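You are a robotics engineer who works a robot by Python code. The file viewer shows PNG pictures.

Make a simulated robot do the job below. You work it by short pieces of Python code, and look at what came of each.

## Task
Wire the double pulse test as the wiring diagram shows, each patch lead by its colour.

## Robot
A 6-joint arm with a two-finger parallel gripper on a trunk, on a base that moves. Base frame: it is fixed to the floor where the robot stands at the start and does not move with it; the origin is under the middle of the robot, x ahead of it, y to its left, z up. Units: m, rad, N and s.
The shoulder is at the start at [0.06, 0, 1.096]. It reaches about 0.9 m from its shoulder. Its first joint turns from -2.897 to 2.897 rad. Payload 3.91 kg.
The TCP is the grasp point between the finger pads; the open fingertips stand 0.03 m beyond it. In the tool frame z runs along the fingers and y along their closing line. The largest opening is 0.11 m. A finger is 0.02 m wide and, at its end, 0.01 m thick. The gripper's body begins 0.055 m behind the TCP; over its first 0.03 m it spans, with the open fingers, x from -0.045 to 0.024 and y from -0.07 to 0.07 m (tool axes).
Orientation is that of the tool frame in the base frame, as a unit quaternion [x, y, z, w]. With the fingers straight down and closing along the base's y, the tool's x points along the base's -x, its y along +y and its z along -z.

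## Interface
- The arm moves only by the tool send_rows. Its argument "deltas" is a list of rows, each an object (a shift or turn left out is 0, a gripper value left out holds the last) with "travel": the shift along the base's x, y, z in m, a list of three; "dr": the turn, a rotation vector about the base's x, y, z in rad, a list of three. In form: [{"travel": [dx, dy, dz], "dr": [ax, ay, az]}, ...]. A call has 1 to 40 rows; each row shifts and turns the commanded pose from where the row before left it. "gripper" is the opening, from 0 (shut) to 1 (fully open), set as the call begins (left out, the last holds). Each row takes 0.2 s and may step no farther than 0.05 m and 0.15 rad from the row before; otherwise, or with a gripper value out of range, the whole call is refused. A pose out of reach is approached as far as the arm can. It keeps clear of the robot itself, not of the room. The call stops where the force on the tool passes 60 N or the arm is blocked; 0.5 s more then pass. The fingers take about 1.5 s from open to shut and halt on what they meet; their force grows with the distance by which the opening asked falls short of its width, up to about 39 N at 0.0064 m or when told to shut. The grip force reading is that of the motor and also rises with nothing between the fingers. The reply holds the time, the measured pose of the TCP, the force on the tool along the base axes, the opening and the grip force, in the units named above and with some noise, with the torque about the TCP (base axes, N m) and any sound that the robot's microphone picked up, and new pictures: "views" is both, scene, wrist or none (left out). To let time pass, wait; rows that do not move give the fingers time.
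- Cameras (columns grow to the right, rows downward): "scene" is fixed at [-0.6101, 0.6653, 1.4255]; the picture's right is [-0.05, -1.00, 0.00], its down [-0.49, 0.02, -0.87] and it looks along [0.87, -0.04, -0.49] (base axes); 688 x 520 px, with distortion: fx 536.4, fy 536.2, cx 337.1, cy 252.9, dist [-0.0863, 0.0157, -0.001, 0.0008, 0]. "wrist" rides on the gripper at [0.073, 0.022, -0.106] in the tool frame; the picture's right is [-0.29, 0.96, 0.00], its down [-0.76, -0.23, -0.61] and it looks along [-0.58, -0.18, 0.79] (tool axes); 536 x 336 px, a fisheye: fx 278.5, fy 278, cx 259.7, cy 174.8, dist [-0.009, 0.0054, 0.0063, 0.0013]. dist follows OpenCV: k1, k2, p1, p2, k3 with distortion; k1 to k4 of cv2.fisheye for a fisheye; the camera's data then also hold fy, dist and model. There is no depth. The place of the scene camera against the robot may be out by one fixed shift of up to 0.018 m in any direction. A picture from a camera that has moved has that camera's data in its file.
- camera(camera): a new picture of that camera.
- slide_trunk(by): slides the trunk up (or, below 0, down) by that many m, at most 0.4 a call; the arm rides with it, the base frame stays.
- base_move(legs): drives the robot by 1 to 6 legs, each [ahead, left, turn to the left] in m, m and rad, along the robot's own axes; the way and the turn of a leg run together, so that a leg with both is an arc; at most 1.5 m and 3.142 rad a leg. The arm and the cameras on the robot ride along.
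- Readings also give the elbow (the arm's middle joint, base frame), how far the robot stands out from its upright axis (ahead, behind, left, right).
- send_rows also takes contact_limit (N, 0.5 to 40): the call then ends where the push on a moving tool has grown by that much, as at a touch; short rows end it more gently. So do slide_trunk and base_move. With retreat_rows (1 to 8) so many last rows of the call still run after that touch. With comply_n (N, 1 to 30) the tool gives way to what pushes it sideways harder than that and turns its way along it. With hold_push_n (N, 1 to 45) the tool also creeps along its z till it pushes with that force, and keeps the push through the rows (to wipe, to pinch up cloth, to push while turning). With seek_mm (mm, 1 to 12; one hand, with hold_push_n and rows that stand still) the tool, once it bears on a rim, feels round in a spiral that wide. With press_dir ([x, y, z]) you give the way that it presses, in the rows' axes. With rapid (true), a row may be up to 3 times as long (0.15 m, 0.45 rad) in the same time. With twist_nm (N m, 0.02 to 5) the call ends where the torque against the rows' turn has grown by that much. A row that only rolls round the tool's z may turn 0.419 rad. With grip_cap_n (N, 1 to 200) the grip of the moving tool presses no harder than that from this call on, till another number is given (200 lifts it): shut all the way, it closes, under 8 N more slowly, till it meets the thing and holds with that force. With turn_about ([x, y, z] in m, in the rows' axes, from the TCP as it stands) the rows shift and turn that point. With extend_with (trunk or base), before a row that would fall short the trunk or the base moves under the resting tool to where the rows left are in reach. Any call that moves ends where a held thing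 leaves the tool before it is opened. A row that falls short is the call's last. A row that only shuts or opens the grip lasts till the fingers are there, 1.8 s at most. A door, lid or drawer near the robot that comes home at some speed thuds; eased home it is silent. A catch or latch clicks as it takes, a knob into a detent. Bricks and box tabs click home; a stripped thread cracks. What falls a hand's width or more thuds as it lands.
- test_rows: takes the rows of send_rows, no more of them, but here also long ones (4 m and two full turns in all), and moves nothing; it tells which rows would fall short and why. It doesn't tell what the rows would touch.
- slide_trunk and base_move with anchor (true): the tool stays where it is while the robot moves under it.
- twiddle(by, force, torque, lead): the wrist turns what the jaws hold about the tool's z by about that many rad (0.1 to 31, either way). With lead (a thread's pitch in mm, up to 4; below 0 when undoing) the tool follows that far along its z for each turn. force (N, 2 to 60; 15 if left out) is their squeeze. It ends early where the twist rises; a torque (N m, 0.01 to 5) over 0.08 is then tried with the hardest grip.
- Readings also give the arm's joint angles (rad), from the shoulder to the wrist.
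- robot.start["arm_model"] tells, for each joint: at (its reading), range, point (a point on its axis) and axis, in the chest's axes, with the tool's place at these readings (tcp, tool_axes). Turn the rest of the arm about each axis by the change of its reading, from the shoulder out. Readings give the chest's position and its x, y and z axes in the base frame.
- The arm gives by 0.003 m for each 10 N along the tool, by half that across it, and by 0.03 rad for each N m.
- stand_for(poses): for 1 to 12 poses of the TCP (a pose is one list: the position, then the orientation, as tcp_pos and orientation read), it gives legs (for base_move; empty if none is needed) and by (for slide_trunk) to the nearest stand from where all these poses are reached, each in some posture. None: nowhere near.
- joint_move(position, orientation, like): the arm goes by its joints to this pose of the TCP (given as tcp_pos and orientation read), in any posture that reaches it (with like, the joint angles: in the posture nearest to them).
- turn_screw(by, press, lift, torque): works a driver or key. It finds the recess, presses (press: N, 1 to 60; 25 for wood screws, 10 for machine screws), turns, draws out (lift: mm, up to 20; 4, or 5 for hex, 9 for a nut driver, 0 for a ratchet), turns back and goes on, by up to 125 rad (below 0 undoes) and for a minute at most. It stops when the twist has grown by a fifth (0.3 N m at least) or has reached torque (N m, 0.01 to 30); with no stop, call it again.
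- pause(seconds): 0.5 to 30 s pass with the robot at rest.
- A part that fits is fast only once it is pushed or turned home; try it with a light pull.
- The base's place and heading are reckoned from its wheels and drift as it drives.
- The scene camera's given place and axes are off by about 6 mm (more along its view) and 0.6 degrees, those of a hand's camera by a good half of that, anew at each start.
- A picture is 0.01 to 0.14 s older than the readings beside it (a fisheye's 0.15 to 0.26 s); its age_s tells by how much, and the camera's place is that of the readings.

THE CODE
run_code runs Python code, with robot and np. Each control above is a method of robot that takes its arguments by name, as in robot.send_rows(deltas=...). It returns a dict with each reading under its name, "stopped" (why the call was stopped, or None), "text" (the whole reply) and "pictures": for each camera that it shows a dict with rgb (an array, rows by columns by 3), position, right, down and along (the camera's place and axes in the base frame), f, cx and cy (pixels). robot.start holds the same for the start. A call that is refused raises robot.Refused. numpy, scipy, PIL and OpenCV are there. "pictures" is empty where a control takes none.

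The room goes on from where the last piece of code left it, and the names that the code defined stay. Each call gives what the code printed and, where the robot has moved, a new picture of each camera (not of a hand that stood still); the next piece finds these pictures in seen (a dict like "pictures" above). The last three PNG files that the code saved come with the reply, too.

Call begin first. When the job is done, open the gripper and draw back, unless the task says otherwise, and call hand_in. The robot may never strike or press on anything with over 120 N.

Request:
begin()

```text
The code runs in /workdir/runs/start0.
time_s: 0.0
tcp_pos: [0.4597, 0.0766, 1.1413]
orientation: [0.0, 1.0, 0.0, 0.0]
contact_force: [0.2, 0.1, -0.3]
torque: [0.03, 0.01, -0.01]
opening: 0.1101
grip_force: 0.0
joint angles: [-0.187, 0.319, 0.0, 1.477, 0.0, 1.346, 0.187]
elbow: [0.1434, 0.0163, 1.4508]
trunk travel left (down, up): [-0.536, 0.054]
robot x, y, heading: [0.0007, -0.0016, -0.004]
stands out: [0.505, 0.296, 0.296, 0.296]
chest position: [0.0009, -0.0006, 1.0966]
chest axes: [[1.0, 0.0, -0.0005], [0.0, 1.0, -0.0006], [0.0005, 0.0006, 1.0]]
at 0 s; pictures: scene, wrist
```

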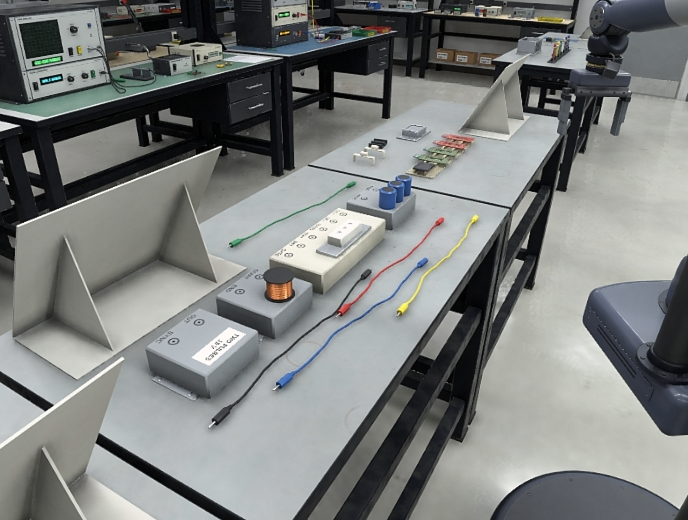

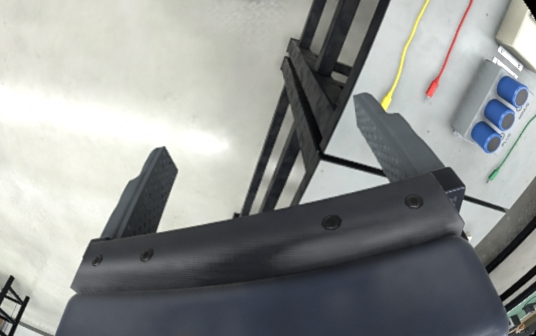

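```python
import numpy as np, cv2
from PIL import Image
s=robot.start
for k,v in s.items():
    if k!='pictures': print(k,v)
for k,p in s['pictures'].items():
    print(k,{a:b for a,b in p.items() if a!='rgb'})
Image.fromarray(s['pictures']['scene']['rgb']).resize((1376,1040),Image.LANCZOS).save('a.png')
print([m for m in dir(robot) if not m.startswith('_')])
```

```text
stopped None
text time_s: 0.0
tcp_pos: [0.4597, 0.0766, 1.1413]
orientation: [0.0, 1.0, 0.0, 0.0]
contact_force: [0.2, 0.1, -0.3]
torque: [0.03, 0.01, -0.01]
opening: 0.1101
grip_force: 0.0
joint angles: [-0.187, 0.319, 0.0, 1.477, 0.0, 1.346, 0.187]
elbow: [0.1434, 0.0163, 1.4508]
trunk travel left (down, up): [-0.536, 0.054]
robot x, y, heading: [0.0007, -0.0016, -0.004]
stands out: [0.505, 0.296, 0.296, 0.296]
chest position: [0.0009, -0.0006, 1.0966]
chest axes: [[1.0, 0.0, -0.0005], [0.0, 1.0, -0.0006], [0.0005, 0.0006, 1.0]]
time_s 0.0
tcp_pos [0.4597, 0.0766, 1.1413]
orientation [0.0, 1.0, 0.0, 0.0]
contact_force [0.2, 0.1, -0.3]
torque [0.03, 0.01, -0.01]
opening 0.1101
grip_force 0.0
joint angles [-0.187, 0.319, 0.0, 1.477, 0.0, 1.346, 0.187]
elbow [0.1434, 0.0163, 1.4508]
trunk travel left (down, up) [-0.536, 0.054]
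robot x, y, heading [0.0007, -0.0016, -0.004]
stands out [0.505, 0.296, 0.296, 0.296]
chest position [0.0009, -0.0006, 1.0966]
chest axes [[1.0, 0.0, -0.0005], [0.0, 1.0, -0.0006], [0.0005, 0.0006, 1.0]]
arm_model {'at': [-0.18658, 0.31887, 0.0, 1.4762, 0.0, 1.34652, 0.18675], 'range': [[-2.86234, 2.86234], [-1.46608, 2.05949], [0.0, 0.0], [0.03491, 2.6529], [-2.86234, 2.86234], [-2.00713, 2.00713], [-3.00197, 3.00197]], 'point': [[0.0595, -0.0006, -0.1654], [0.0595, -0.0007, 0.0002], [0.093, 0.0056, 0.1039], [0.1434, 0.015, 0.3553], [0.2399, 0.0332, 0.3022], [0.4588, 0.0746, 0.2515], [0.4589, 0.0746, 0.1815]], 'axis': [[0.0005, 0.0006, -1.0], [-0.1856, 0.9826, 0.0005], [0.0, 0.0, 0.0], [-0.1856, 0.9826, 0.0005], [0.9581, 0.181, -0.2218], [-0.1856, 0.9826, 0.0005], [0.0006, 0.0006, -1.0]], 'slides': [False, False, False, False, False, False, False], 'tcp': [0.4589, 0.0747, 0.0465], 'tool_axes': [[-1.0, 0.0001, -0.0006], [0.0001, 1.0, 0.0006], [0.0006, 0.0006, -1.0]]}
scene {'position': array([-0.6101,  0.6653,  1.4255]), 'right': array([-0.0466, -0.9989,  0.    ]), 'down': array([-0.4857,  0.0227, -0.8738]), 'along': array([ 0.8729, -0.0407, -0.4862]), 'f': 536.4, 'cx': 337.1, 'cy': 252.9, 'fy': 536.2, 'dist': array([-0.0863,  0.0157, -0.001 ,  0.0008,  0.    ]), 'model': 'radial', 'age_s': 0.073}
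wrist {'position': array([0.3881, 0.0994, 1.2471]), 'right': array([ 2.903e-01,  9.570e-01, -7.000e-04]), 'down': array([ 0.7597, -0.2302,  0.6082]), 'along': array([ 0.5819, -0.1772, -0.7938]), 'f': 278.5, 'cx': 259.7, 'cy': 174.8, 'fy': 278.0, 'dist': array([-0.009 ,  0.0054,  0.0063,  0.0013]), 'model': 'fisheye', 'age_s': 0.227}
['Refused', 'start']
at 0 s; pictures: a.png
```

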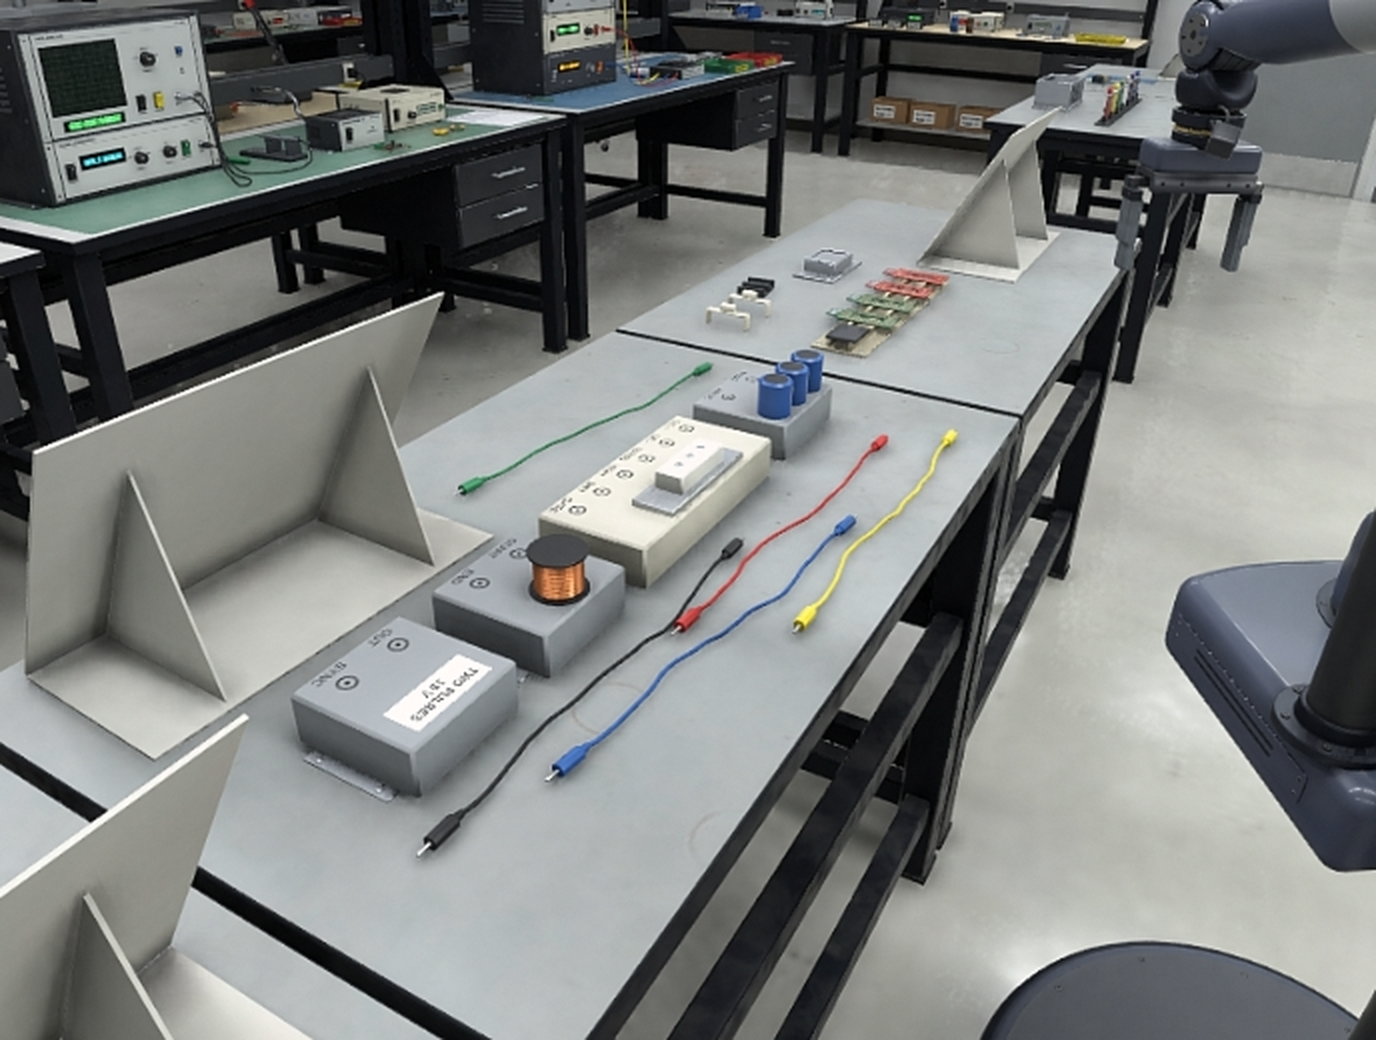

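```python
from scipy.spatial.transform import Rotation as Rot
def KD(p):
    K=np.array([[p['f'],0,p['cx']],[0,p['fy'],p['cy']],[0,0,1.]]); return K,np.array(p['dist'],float)
def Rc(p):
    M=np.array([p['right'],p['down'],p['along']],float).T
    u,_,vt=np.linalg.svd(M); return u@vt
def ray(p,uv):
    K,D=KD(p); pt=np.array(uv,float).reshape(-1,1,2)
    if p['model']=='fisheye': n=cv2.fisheye.undistortPoints(pt,K,D)
    else: n=cv2.undistortPoints(pt,K,D)
    n=n.reshape(-1,2); d=np.c_[n,np.ones(len(n))]@Rc(p).T
    d/=np.linalg.norm(d,axis=1,keepdims=True)
    return d[0] if np.ndim(uv)==1 else d
def proj(p,X):
    K,D=KD(p); Xc=(np.array(X,float).reshape(-1,3)-p['position'])@Rc(p)
    if p['model']=='fisheye':
        r=np.hypot(Xc[:,0],Xc[:,1])+1e-12; th=np.arctan2(r,Xc[:,2])
        td=th*(1+D[0]*th**2+D[1]*th**4+D[2]*th**6+D[3]*th**8)
        uv=np.c_[K[0,0]*td*Xc[:,0]/r+K[0,2],K[1,1]*td*Xc[:,1]/r+K[1,2]]
    else: uv=cv2.projectPoints(Xc.reshape(-1,1,3),np.zeros(3),np.zeros(3),K,D)[0].reshape(-1,2)
    return uv[0] if np.ndim(X)==1 else uv
def onz(p,uv,z):
    d=ray(p,uv); o=np.array(p['position'])
    if d.ndim==1: return o+d*(z-o[2])/d[2]
    return o+d*((z-o[2])/d[:,2])[:,None]
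def tri(obs):
    A=np.zeros((3,3));b=np.zeros(3)
    for p,uv in obs:
        d=ray(p,uv);M=np.eye(3)-np.outer(d,d);A+=M;b+=M@p['position']
    X=np.linalg.solve(A,b)
    return X,[np.round(proj(p,X)-uv,1) for p,uv in obs]
np.set_printoptions(precision=4,suppress=True,linewidth=150)
S0=s['pictures']['scene'];W0=s['pictures']['wrist']
print(tri([(S0,(475,218)),(W0,(387,102))]))
print(tri([(S0,(440,221)),(W0,(432,89))]))
print(tri([(S0,(351,185)),(W0,(493,175))]))
print(tri([(S0,(510,209)),(W0,(322,155))]))
```

```text
(array([0.6014, 0.2565, 0.8421]), [array([0.4, 0.3]), array([0.7, 0.4])])
(array([0.5955, 0.3483, 0.8386]), [array([0.2, 0.3]), array([0.4, 0.3])])
(array([0.8547, 0.5566, 0.837 ]), [array([-0.1, -0.3]), array([-0.2, -0.2])])
(array([0.6895, 0.1308, 0.8242]), [array([0.9, 0.6]), array([1.4, 0.7])])
at 0 s; pictures: none, as the robot has not moved
```

```python
def ortho(p,x0,x1,y0,y1,z,res=0.001,grid=0.1,flip=False):
    # image: right=+x, up=+y (flip: rotated 180)
    xs=np.arange(x0,x1,res); ys=np.arange(y1,y0,-res)
    X,Y=np.meshgrid(xs,ys); P=np.c_[X.ravel(),Y.ravel(),np.full(X.size,z)]
    uv=proj(p,P).astype(np.float32)
    Xc=(P-p['position'])@Rc(p); bad=Xc[:,2]<=0.0
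    if p['model']!='fisheye': bad|=np.hypot(Xc[:,0],Xc[:,1])>1.1*Xc[:,2]
    uv[bad]=-10
    im=cv2.remap(p['rgb'],uv[:,0].reshape(X.shape),uv[:,1].reshape(X.shape),cv2.INTER_CUBIC)
    if flip: im=np.ascontiguousarray(im[::-1,::-1])
    H,W=im.shape[:2]
    if grid:
        for x in np.arange(np.ceil(x0/grid)*grid,x1,grid):
            c=int(round((x-x0)/res)); c=W-1-c if flip else c
            im[::4,min(c,W-1)]=(255,0,255); cv2.putText(im,'%.2f'%x,(c+2,12),0,0.4,(255,0,255),1)
        for y in np.arange(np.ceil(y0/grid)*grid,y1,grid):
            r=int(round((y1-y)/res)); r=H-1-r if flip else r
            im[min(max(r,0),H-1),::4]=(255,0,255); cv2.putText(im,'%.2f'%y,(2,r-2),0,0.4,(255,0,255),1)
    return im
def save(im,n='a.png'): Image.fromarray(im).save(n)
save(ortho(S0,-0.4,1.3,-0.1,1.3,0.83,0.0013))
```

```text
at 0 s; pictures: a.png
```

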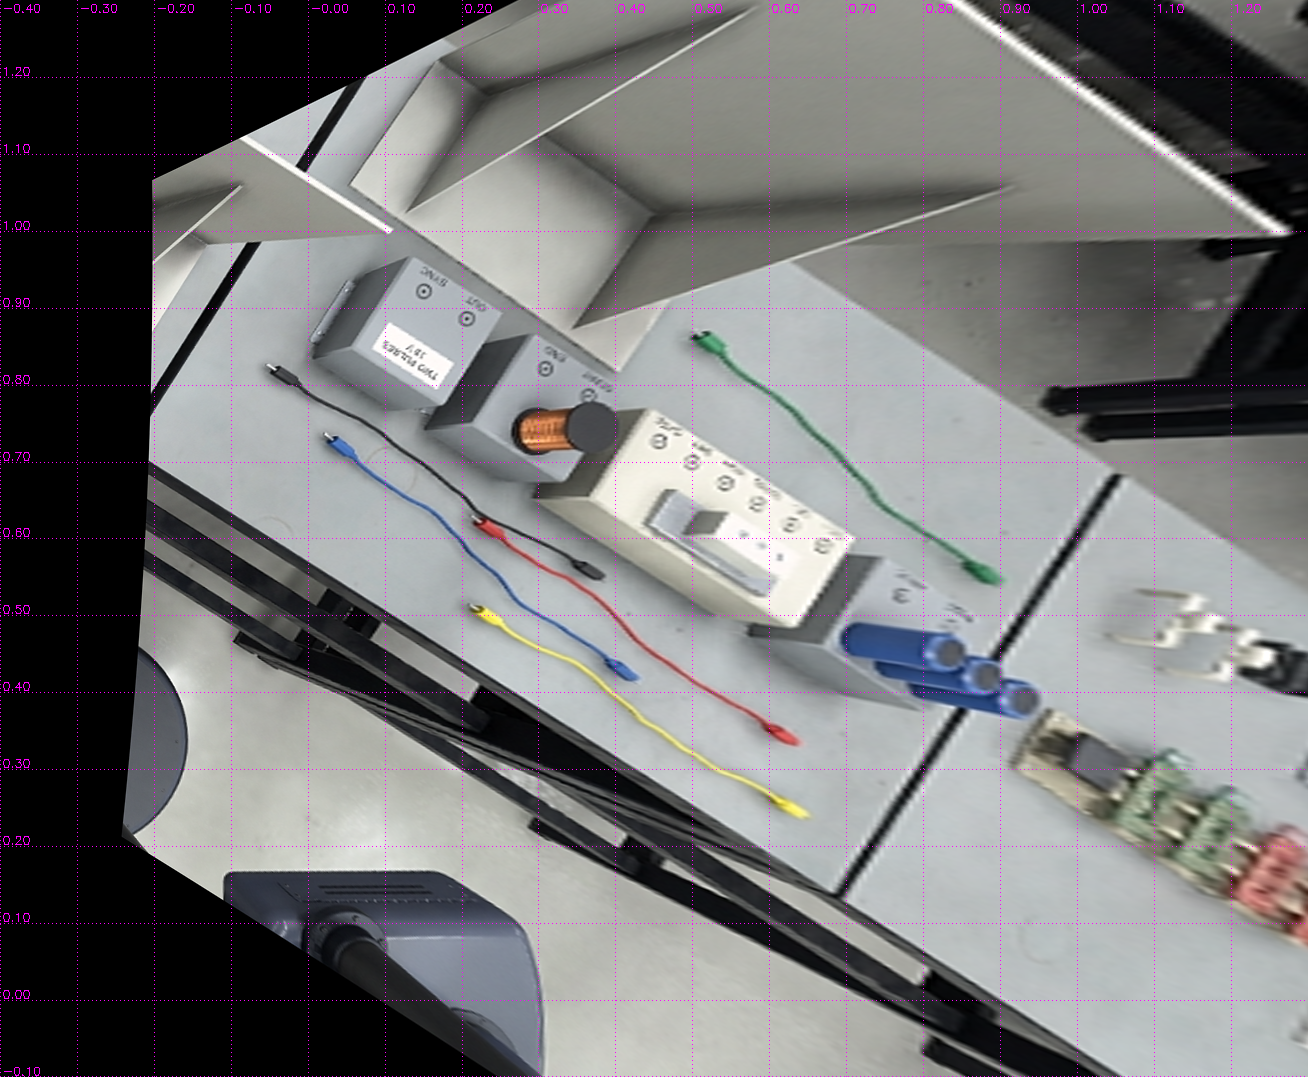

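```python
save(ortho(S0,-0.6,5.5,-3,3.5,0.0,0.005,0.5),'a.png')
save(ortho(S0,-0.6,5.5,-3,3.5,0.83,0.005,0.5),'b.png')
for uv in [(491,515),(580,471),(660,495)]:
    print([onz(S0,uv,z) for z in (0.2,0.3,0.4)])
```

```text
[array([0.2034, 0.2366, 0.2   ]), array([0.137 , 0.2716, 0.3   ]), array([0.0706, 0.3066, 0.4   ])]
[array([ 0.3185, -0.0496,  0.2   ]), array([0.2427, 0.0087, 0.3   ]), array([0.167, 0.067, 0.4  ])]
[array([ 0.2234, -0.2335,  0.2   ]), array([ 0.1554, -0.1601,  0.3   ]), array([ 0.0873, -0.0868,  0.4   ])]
at 0 s; pictures: a.png, b.png
```

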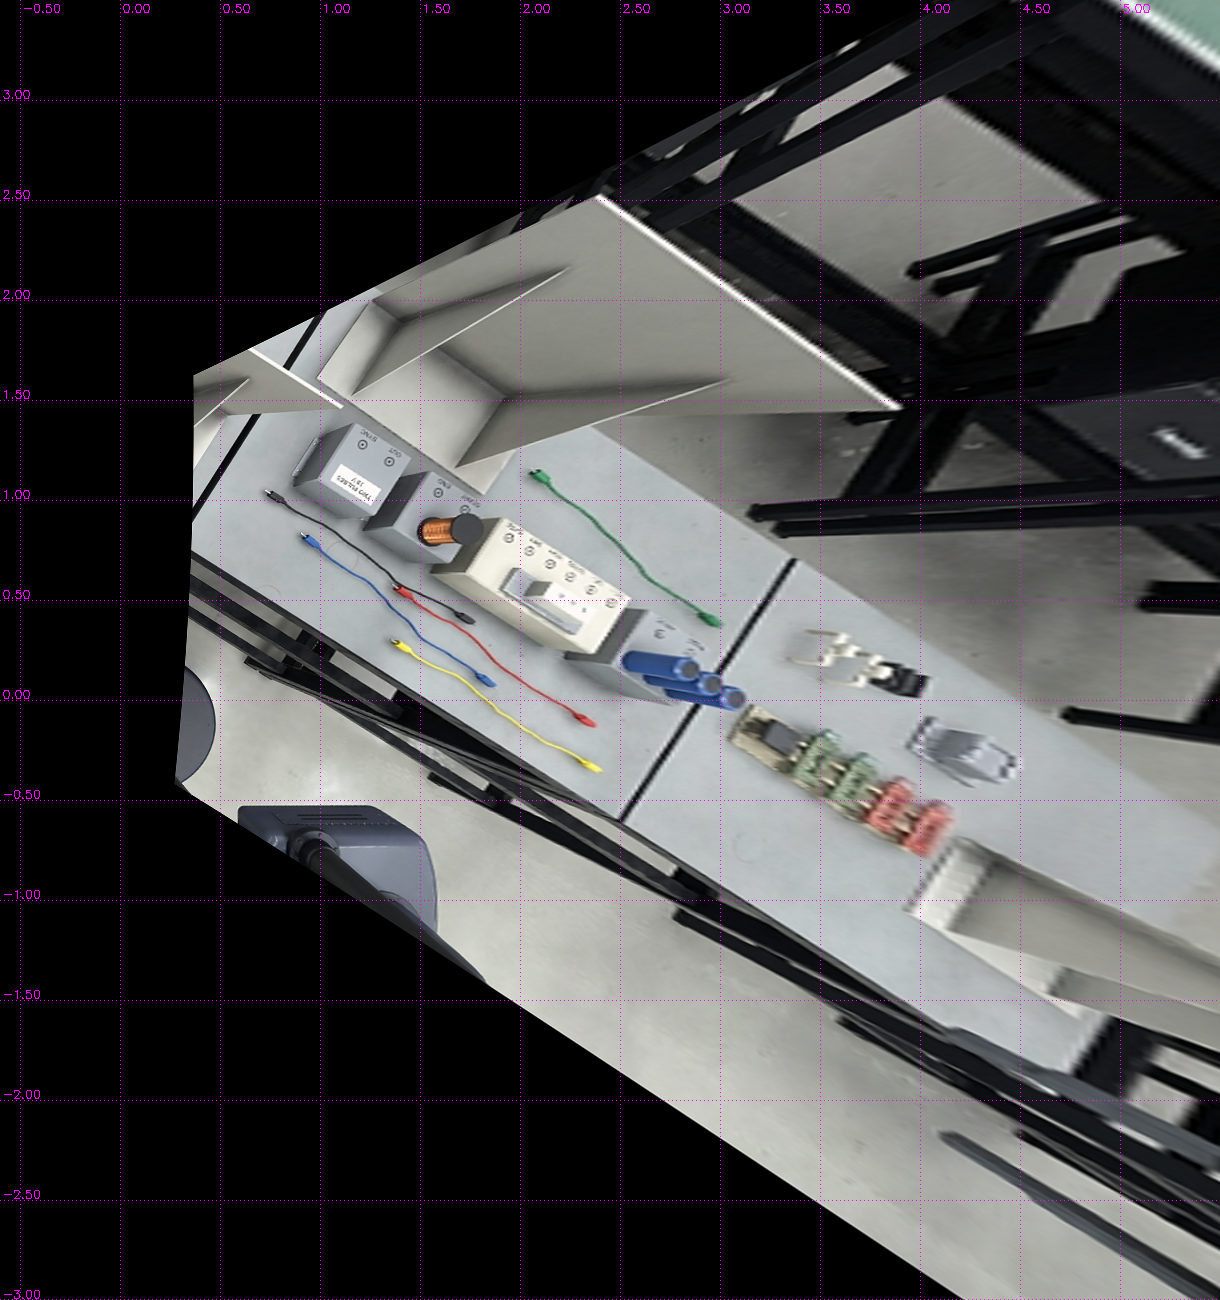

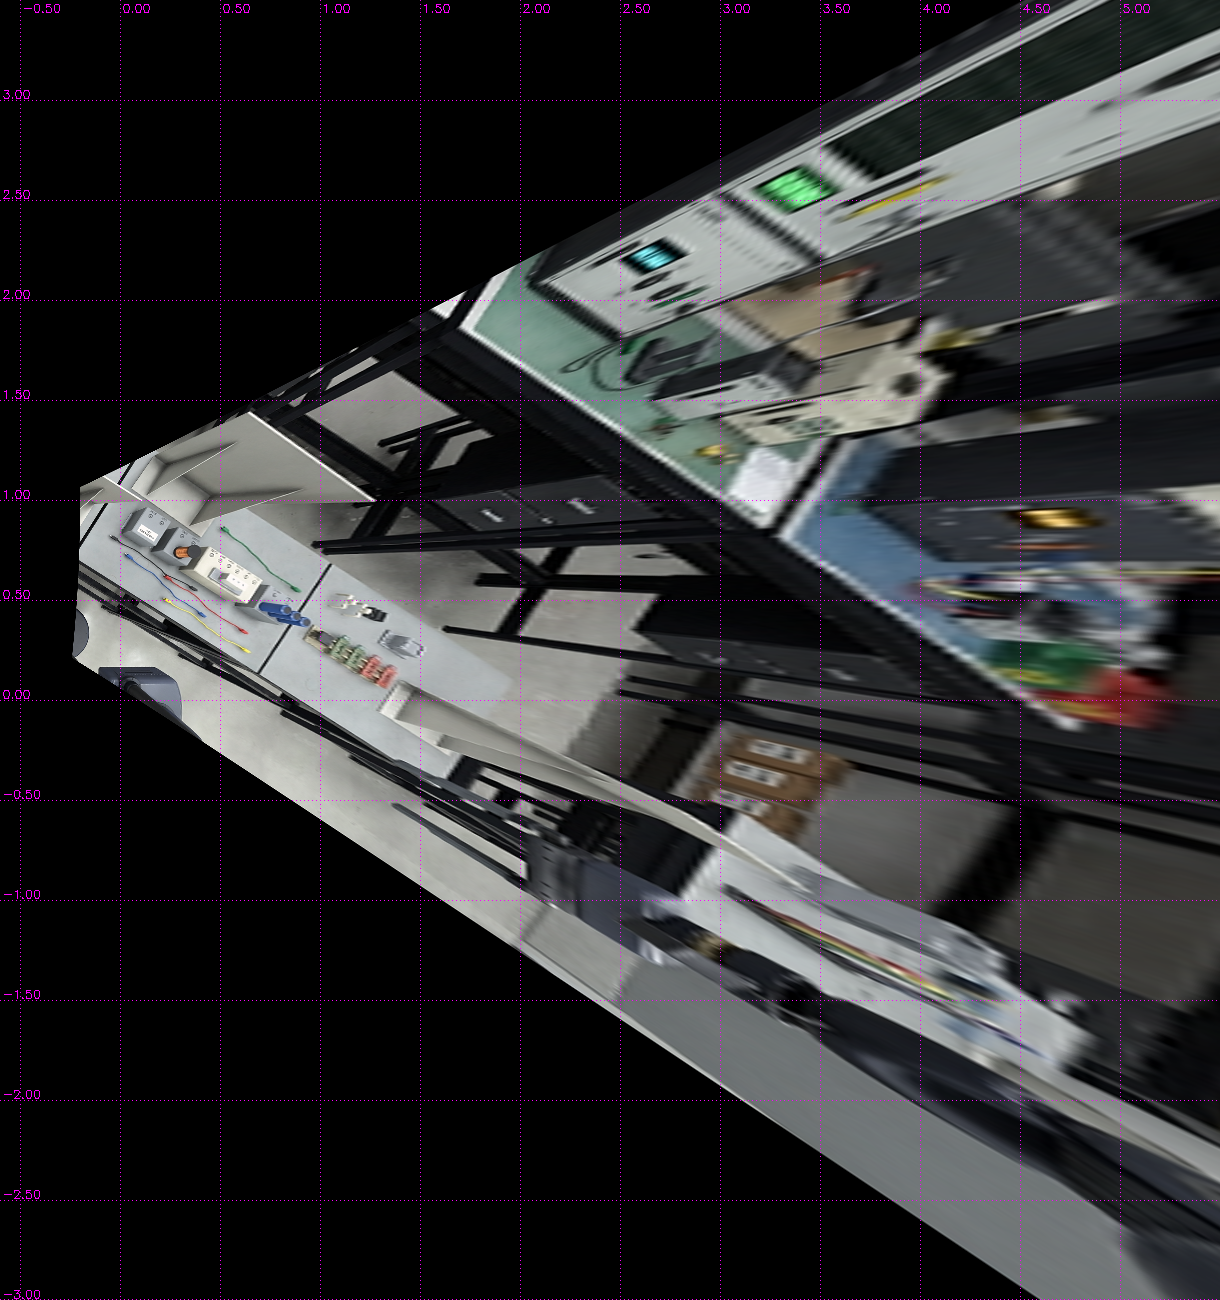

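```python
last=dict(s)
def upd(r):
    global last
    last=r; return r
def show(r,full=False):
    if full: print(r['text']); return
    print('t',r.get('time_s'),'pos',r['tcp_pos'],'q',r['orientation'],'F',r['contact_force'],'T',r['torque'],'open',r['opening'],'grip',r['grip_force'],'stopped',r['stopped'])
    print('   J',r['joint angles'],'base',r['robot x, y, heading'],'trunk',r['trunk travel left (down, up)'])
    known=('time_s','tcp_pos','orientation','contact_force','torque','opening','grip_force','joint angles','elbow','trunk travel','robot x','stands out','chest ')
    for l in r['text'].split('\n'):
        if not l.startswith(known): print('   >>',l)
def P(): return np.array(last['tcp_pos'],float)
def RR(): return Rot.from_quat(last['orientation']).as_matrix()
def mkrows(p0,R0,p1,R1,step=0.04,astep=0.12):
    dp=np.array(p1)-p0; rv=Rot.from_matrix(R1@R0.T).as_rotvec()
    n=max(1,int(np.ceil(max(np.linalg.norm(dp)/step,np.linalg.norm(rv)/astep))))
    return [{'travel':(dp/n).tolist(),'dr':(rv/n).tolist()} for _ in range(n)]
def Rzx(z,x):
    z=np.array(z,float);z/=np.linalg.norm(z);x=np.array(x,float);x=x-z*(x@z);x/=np.linalg.norm(x)
    return np.array([x,np.cross(z,x),z]).T
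def goto(p=None,R=None,step=0.04,astep=0.12,quiet=False,**kw):
    p=P() if p is None else np.array(p,float); R=RR() if R is None else R
    rows=mkrows(P(),RR(),p,R,step,astep)
    while rows:
        r=upd(robot.send_rows(deltas=rows[:40],**kw)); rows=rows[40:]
        if r['stopped']: break
    if not quiet or r['stopped']: show(r)
    return r
def test(p,R=None):
    R=RR() if R is None else R
    r=robot.test_rows(deltas=mkrows(P(),RR(),p,R,0.1,0.3)); print(r['text'])
r=upd(robot.base_move(legs=[[0,0,np.radians(57.5)]])); show(r,True)
```

```text
time_s: 2.8
tcp_pos: [0.1884, 0.4264, 1.1422]
orientation: [-0.476, 0.879, 0.0, 0.0]
contact_force: [-0.6, 0.4, 0.5]
torque: [0.01, 0.01, 0.01]
opening: 0.1101
grip_force: 0.1
joint angles: [-0.188, 0.319, 0.0, 1.475, -0.002, 1.347, 0.188]
elbow: [0.0684, 0.1303, 1.4486]
trunk travel left (down, up): [-0.536, 0.054]
robot x, y, heading: [-0.0042, -0.0035, 0.997]
stands out: [0.506, 0.296, 0.296, 0.296]
chest position: [-0.0003, 0.0003, 1.0965]
chest axes: [[0.5467, 0.8373, -0.0005], [-0.8373, 0.5467, -0.0007], [-0.0003, 0.0008, 1.0]]
at 3 s; pictures: scene, wrist
```

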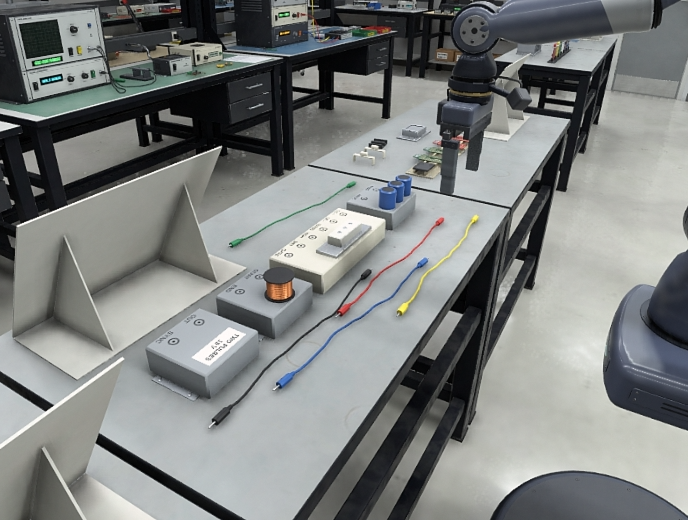

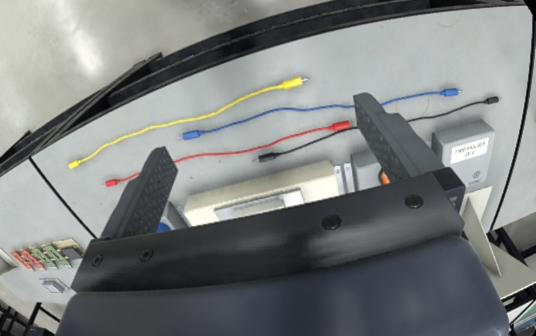

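```python
A=np.radians(-32.5)
U=np.array([np.cos(A),np.sin(A),0]);N=np.array([-np.sin(A),np.cos(A),0]);Z=np.array([0,0,1.])
def B(u,n,z): return u*U+n*N+z*Z
def toB(X): X=np.array(X); return np.stack([X@U,X@N,X@Z],-1)
def cam(name='wrist',wait=True):
    if wait: upd(robot.pause(seconds=0.5))
    r=robot.camera(camera=name); return r['pictures'][name]
def orthoB(p,u0,u1,n0,n1,z,res=0.001,grid=0.1,flip=False):
    q=dict(p); M=np.array([U,N,Z])
    for k in ('position','right','down','along'): q[k]=M@np.array(p[k])
    return ortho(q,u0,u1,n0,n1,z,res,grid,flip)
def up(p,k=2,rot=False):
    im=cv2.resize(p['rgb'],None,fx=k,fy=k,interpolation=cv2.INTER_CUBIC)
    return np.ascontiguousarray(im[::-1,::-1]) if rot else im
Rdown=Rzx(-Z,-N)
goto(B(0.1,0.68,1.05),Rdown,gripper=1.0)
w1=cam(); 
goto(B(-0.1,0.68,1.05),Rdown)
w2=cam()
save(up(w1),'a.png');save(up(w2),'b.png')
```

```text
t 5.4 pos [0.4512, 0.5202, 1.0496] q [-0.479, 0.878, -0.001, 0.0] F [0.2, 0.3, 0.0] T [-0.03, 0.03, 0.01] open 0.1101 grip 0.0 stopped None
   J [0.148, 1.023, 0.0, 0.623, 0.0, 1.496, -0.157] base [-0.0042, -0.0035, 0.995] trunk [-0.536, 0.054]
   >> joints allow a turn about the tool's z of: [3.142, -2.793]
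t 8.1 pos [0.2823, 0.6268, 1.0474] q [-0.483, 0.876, -0.002, 0.001] F [0.7, -0.1, 0.3] T [0.0, 0.03, 0.0] open 0.1101 grip 0.1 stopped None
   J [-0.173, 1.019, 0.0, 0.637, -0.002, 1.485, 0.155] base [-0.0042, -0.0035, 0.995] trunk [-0.536, 0.054]
   >> joints allow a turn about the tool's z of: [2.793, -3.142]
at 9 s; pictures: scene, wrist, a.png, b.png
```

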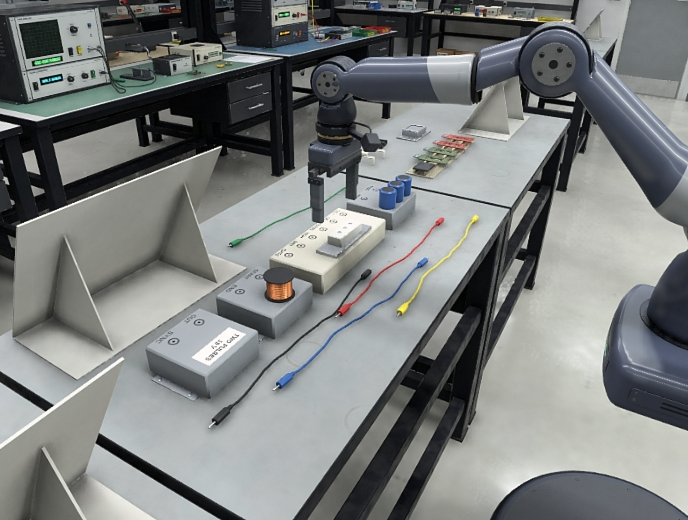

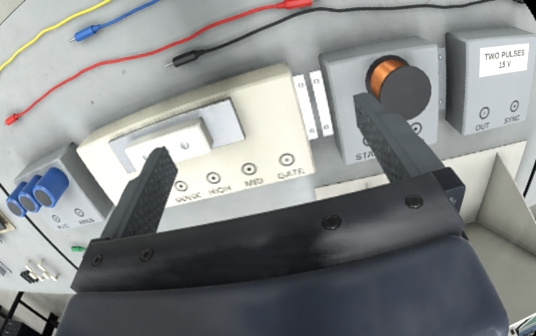

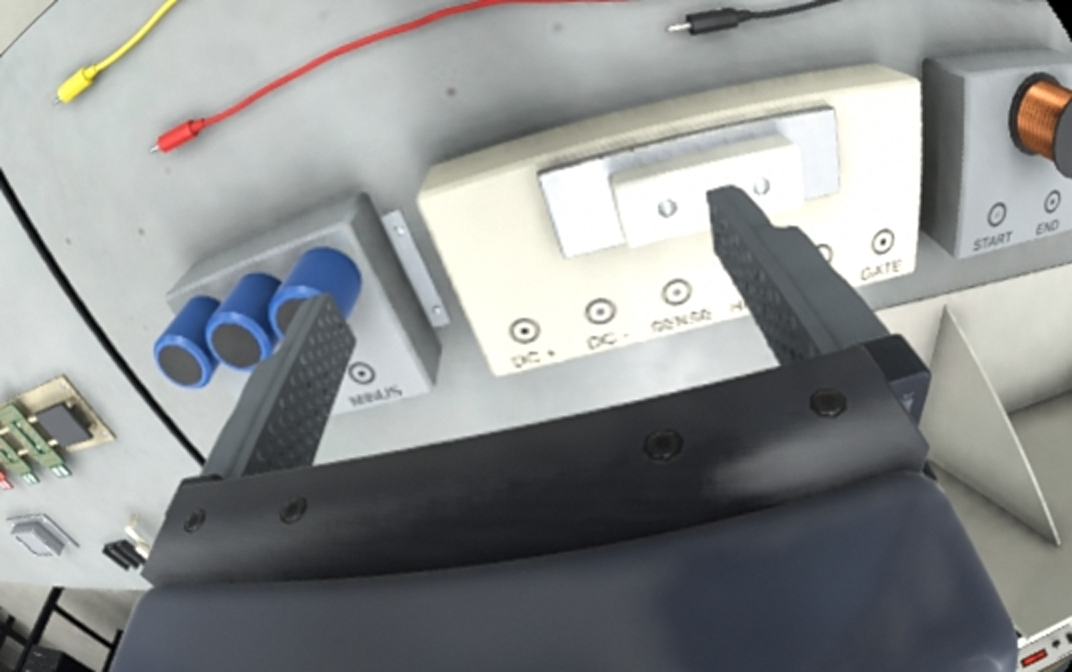

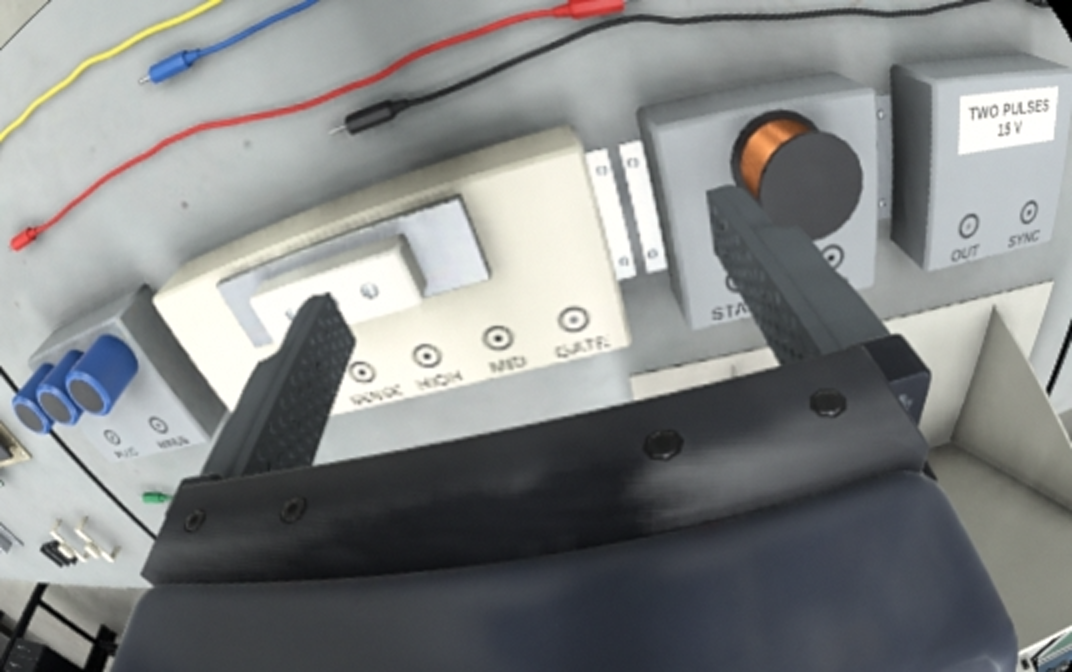

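```python
def head():
    h=last['robot x, y, heading'][2]; return np.array([np.cos(h),np.sin(h),0]),np.array([-np.sin(h),np.cos(h),0])
def basepos(): b=last['robot x, y, heading']; return np.array([b[0],b[1],0.])
goto(B(-0.1,0.6,1.15),Rdown,quiet=True)
f,l=head(); t=np.radians(42)
Rlook=Rzx(-Z*np.cos(t)+f*np.sin(t),-f-Z*0.5)
test(basepos()+0.45*f+1.25*Z,Rlook)
goto(basepos()+0.45*f+1.25*Z,Rlook)
r=upd(robot.base_move(legs=[[-0.08,0,0],[0,0,-np.pi/2]])); show(r)
w=cam(); save(up(w,2,True))
```

```text
every row is in reach
t 12.4 pos [0.2406, 0.3778, 1.2531] q [-0.447, 0.82, 0.169, 0.316] F [-0.2, -0.6, 0.3] T [0.03, -0.01, 0.04] open 0.1101 grip 0.1 stopped None
   J [-0.017, -0.148, 0.0, 1.772, -0.021, 0.785, 0.021] base [-0.0042, -0.0035, 0.995] trunk [-0.536, 0.054]
   >> joints allow a turn about the tool's z of: [2.967, -2.967]
t 17.1 pos [0.331, -0.3119, 1.2519] q [0.27, 0.894, -0.106, 0.341] F [1.0, 0.3, 0.4] T [0.02, 0.0, 0.02] open 0.1101 grip 0.0 stopped None
   J [-0.017, -0.148, 0.0, 1.772, -0.019, 0.785, 0.019] base [-0.0425, -0.0683, -0.587] trunk [-0.536, 0.054]
at 18 s; pictures: scene, wrist, a.png
```

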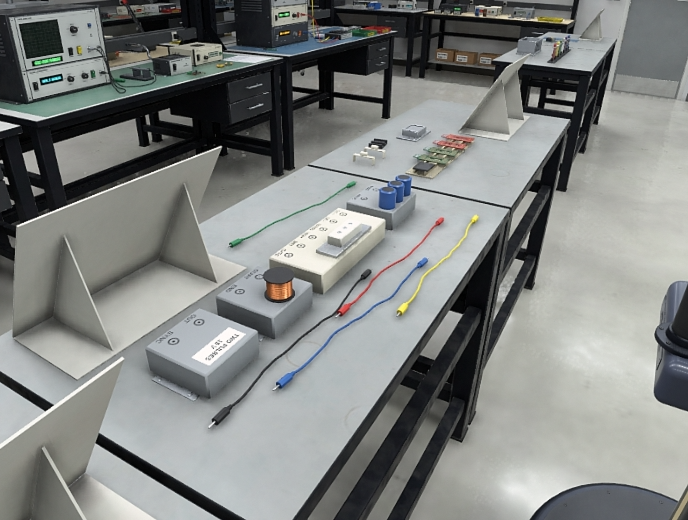

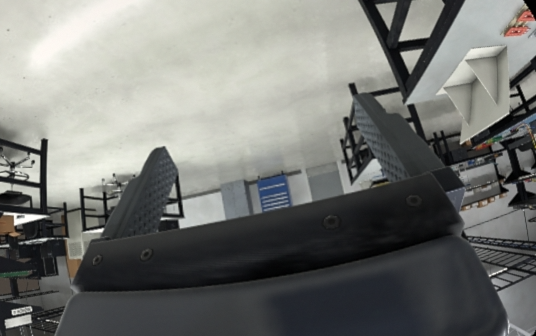

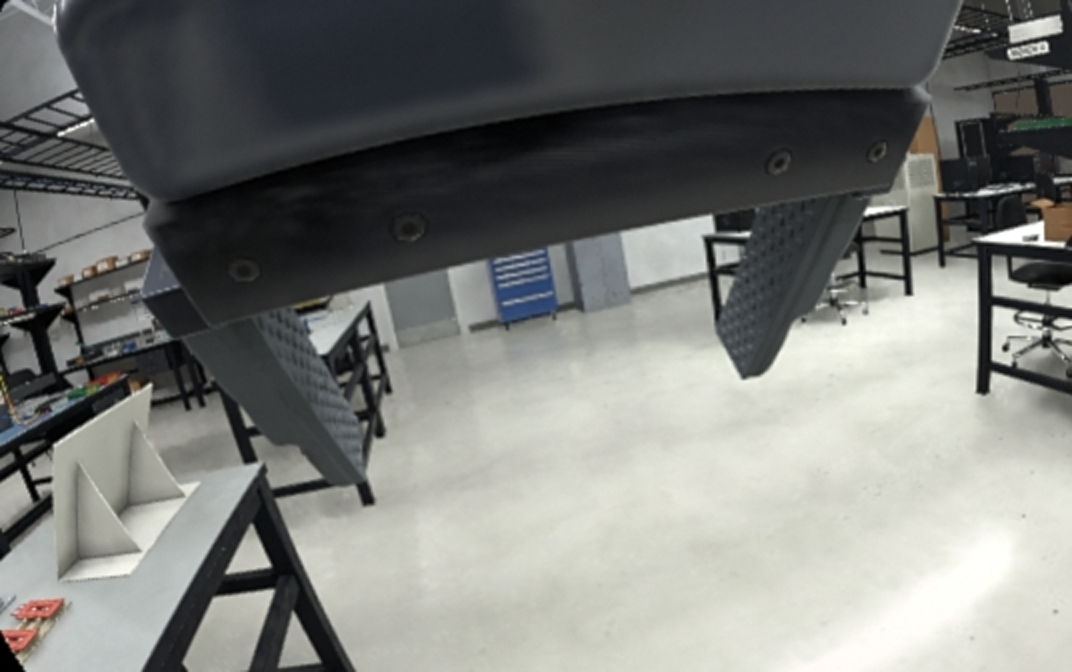

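```python
S1=seen['scene']
print('far bench near corner',toB(onz(S1,(589,72),0.83)),toB(onz(S1,(492,60),0.83)),'leg foot',toB(onz(w,(535-368/2,335-503/2),0)))
print('row end',toB(onz(S1,(570,119),0.83)),toB(onz(S1,(430,100),0.83)))
print('green bench legs',toB(onz(S1,(277,176),0)),toB(onz(S1,(385,119),0)))
def drive(u,n,hdeg,**kw):
    # straight to (u,n) in bench coords keeping heading, then turn; hdeg relative to U
    f,l=head(); d=B(u,n,0)-basepos(); k=int(np.ceil(np.linalg.norm(d)/1.4)); legs=[]
    if np.linalg.norm(d)>0.004: legs=[[float(d@f/k),float(d@l/k),0.] for _ in range(k)]
    if hdeg is not None:
        dh=(A+np.radians(hdeg)-last['robot x, y, heading'][2]+np.pi)%(2*np.pi)-np.pi
        if abs(dh)>0.01: legs.append([0,0,float(dh)])
    r=upd(robot.base_move(legs=legs,**kw)); show(r); print('   base in B',toB(basepos()),np.degrees(last['robot x, y, heading'][2]-A)); return r
drive(2.25,-0.15,90)
w=cam(); save(up(w,2,True))
```

```text
far bench near corner [2.8397 0.5575 0.83  ] [2.9107 1.1925 0.83  ] leg foot [2.9826 0.5426 0.    ]
row end [1.5795 0.486  0.83  ] [1.5768 1.1271 0.83  ]
green bench legs [2.1436 2.4744 0.    ] [3.9808 2.4633 0.    ]
t 32.6 pos [2.0886, -0.947, 1.2525] q [-0.454, 0.815, 0.171, 0.315] F [0.4, -0.3, -0.6] T [-0.01, 0.0, -0.02] open 0.1101 grip 0.0 stopped None
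   J [-0.017, -0.148, 0.0, 1.772, -0.021, 0.785, 0.021] base [1.8568, -1.3284, 1.012] trunk [-0.536, 0.054]
   base in B [ 2.2798 -0.1227  0.    ] 90.48332886723931
at 33 s; pictures: scene, wrist, a.png
```

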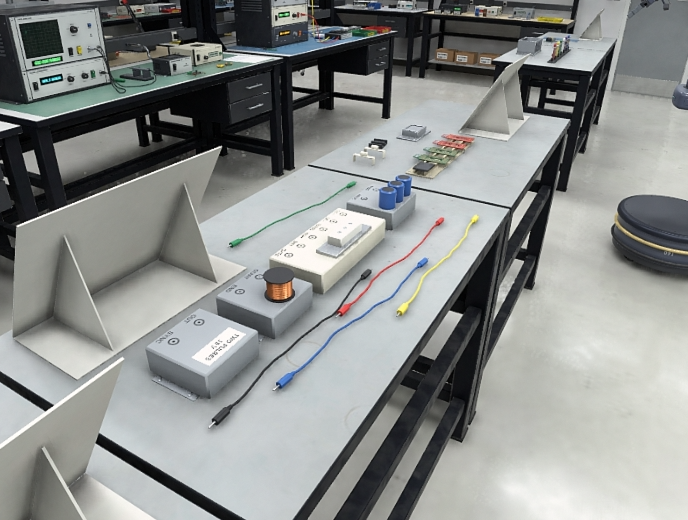

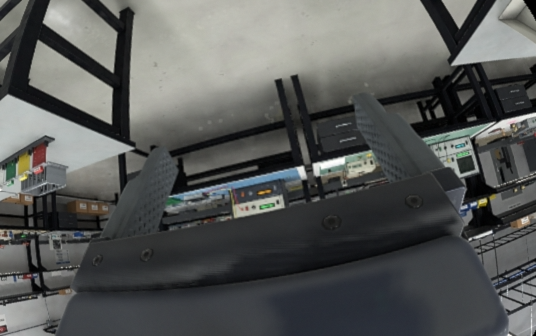

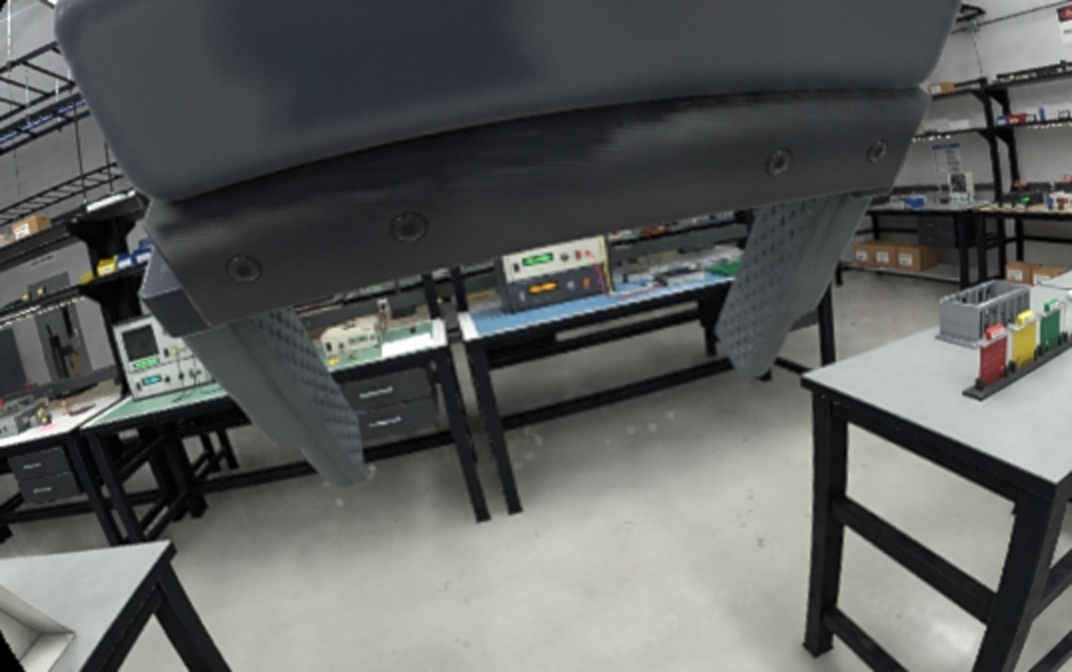

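```python
def rp(x,y): return (535-x/2,335-y/2)
print(toB(onz(w,rp(172,541),0.83)),toB(onz(w,rp(803,378),0.83)),toB(onz(w,rp(485,521),0)))
drive(2.25,1.72,180)
w=cam(); save(up(w,2,True))
```

```text
[1.5801 1.1156 0.83  ] [2.9467 1.1604 0.83  ] [2.1687 2.4019 0.    ]
t 46.1 pos [2.4688, 0.4592, 1.2528] q [0.894, -0.269, -0.342, -0.107] F [1.0, -0.1, 0.9] T [0.04, 0.01, 0.01] open 0.1101 grip 0.0 stopped None
   J [-0.017, -0.148, 0.0, 1.772, -0.021, 0.785, 0.021] base [2.8451, 0.2141, 2.548] trunk [-0.536, 0.054]
   base in B [2.2845 1.7092 0.    ] 178.48964619933378
at 47 s; pictures: scene, wrist, a.png
```

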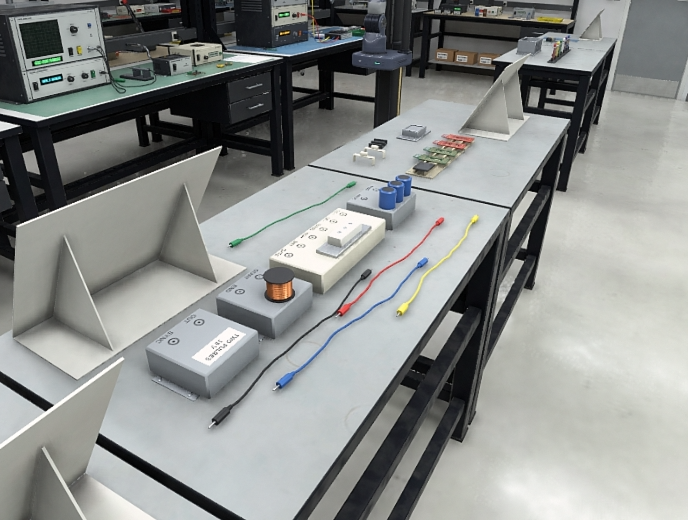

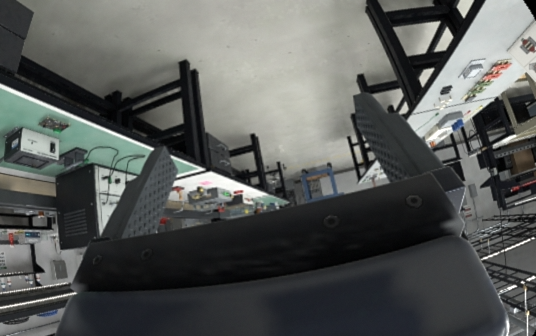

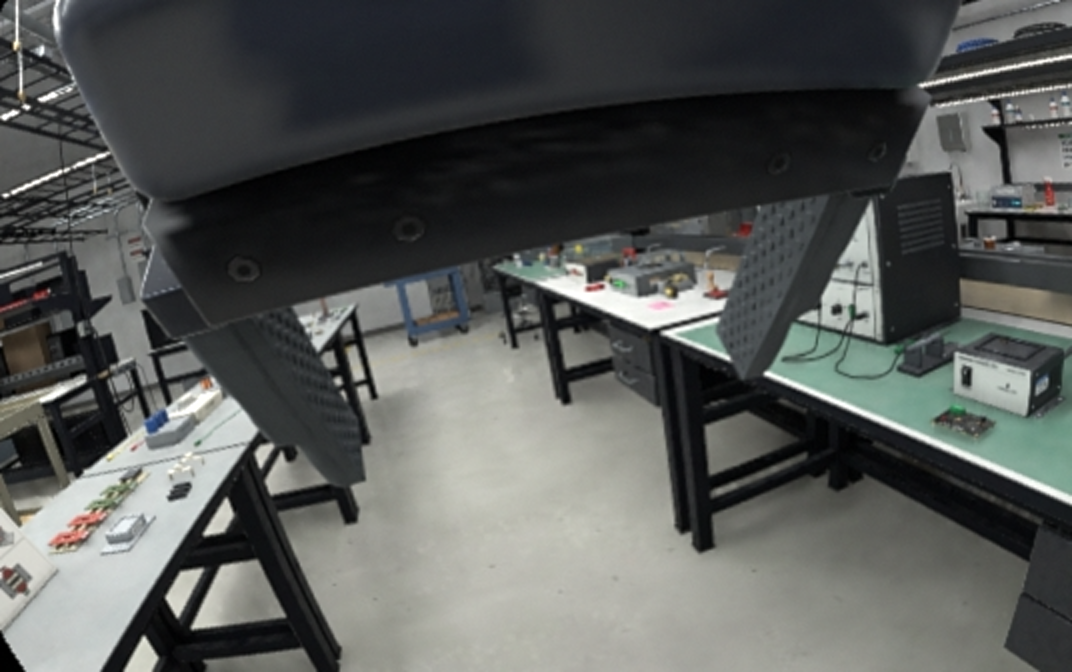

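```python
print(toB(onz(w,rp(705,550),0)),toB(onz(w,rp(565,404),0)),toB(onz(w,rp(252,440),0.83)),toB(onz(w,rp(352,523),0)))
drive(-0.3,1.85,None)
w=cam(); save(up(w,2,True))
```

```text
[0.4381 2.4089 0.    ] [-1.4555  2.3904  0.    ] [0.4502 1.0773 0.83  ] [-0.5308  1.0271  0.    ]
t 59.2 pos [0.3999, 1.9888, 1.2525] q [0.891, -0.28, -0.341, -0.111] F [-0.2, 0.5, -1.0] T [0.0, 0.0, 0.0] open 0.1101 grip 0.1 stopped None
   J [-0.017, -0.148, 0.0, 1.772, -0.021, 0.785, 0.021] base [0.7688, 1.7308, 2.527] trunk [-0.536, 0.054]
   base in B [-0.2816  1.8728  0.    ] 177.28643482955906
at 60 s; pictures: scene, wrist, a.png
```

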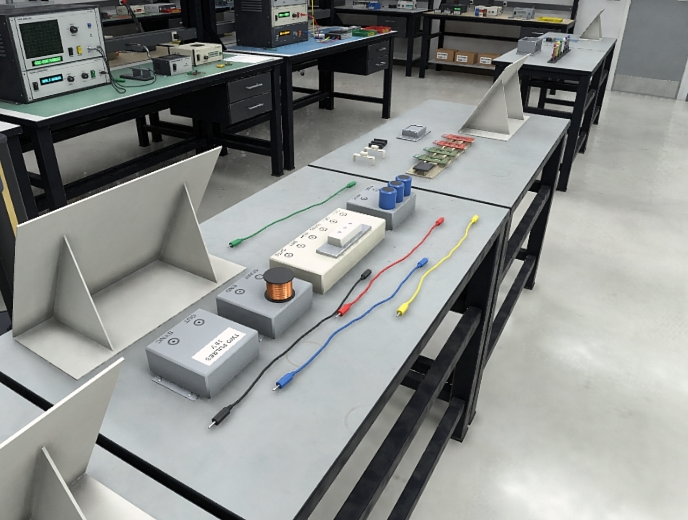

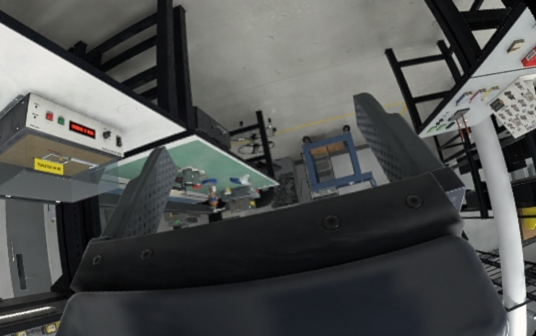

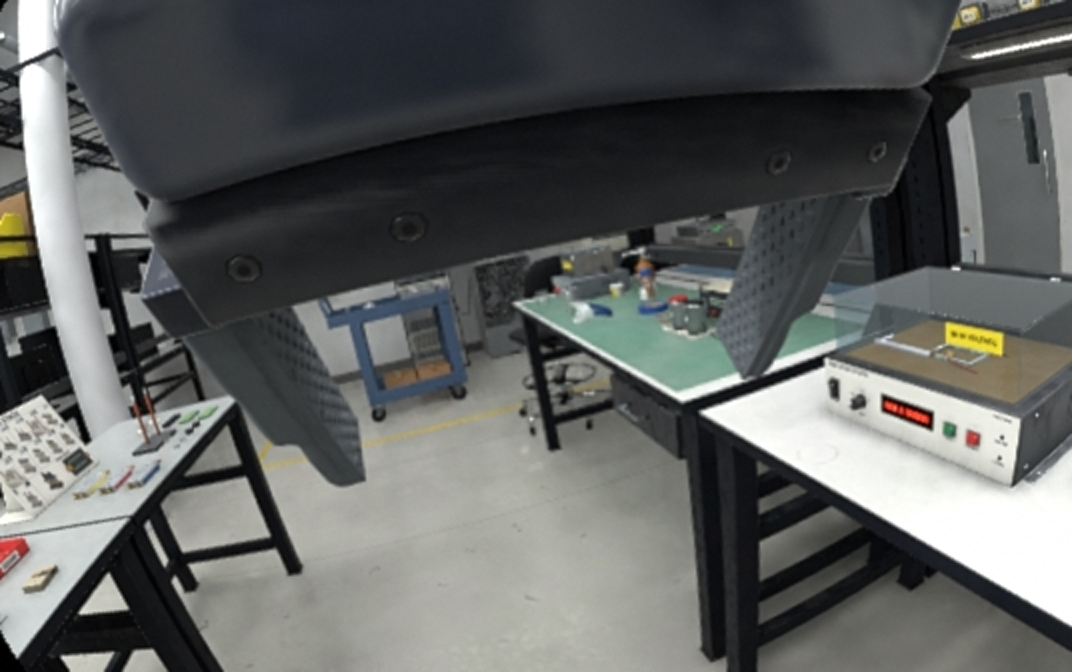

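```python
print(toB(onz(w,rp(700,412),0.83)),toB(onz(w,rp(133,518),0.83)),toB(onz(w,rp(235,398),0.83)))
r=upd(robot.base_move(legs=[[0,0,np.radians(92)]])); show(r)
w=cam(); save(up(w,2,True))
```

```text
[-1.5396  2.3477  0.83  ] [-1.7211  1.06    0.83  ] [-2.7701  1.0286  0.83  ]
t 63.9 pos [0.5377, 1.3498, 1.2527] q [0.814, 0.457, -0.314, 0.172] F [-1.3, 0.3, 0.4] T [0.03, 0.0, -0.02] open 0.1101 grip 0.1 stopped None
   J [-0.017, -0.148, 0.0, 1.772, -0.021, 0.785, 0.021] base [0.7686, 1.731, -2.12] trunk [-0.536, 0.054]
at 64 s; pictures: scene, wrist, a.png
```

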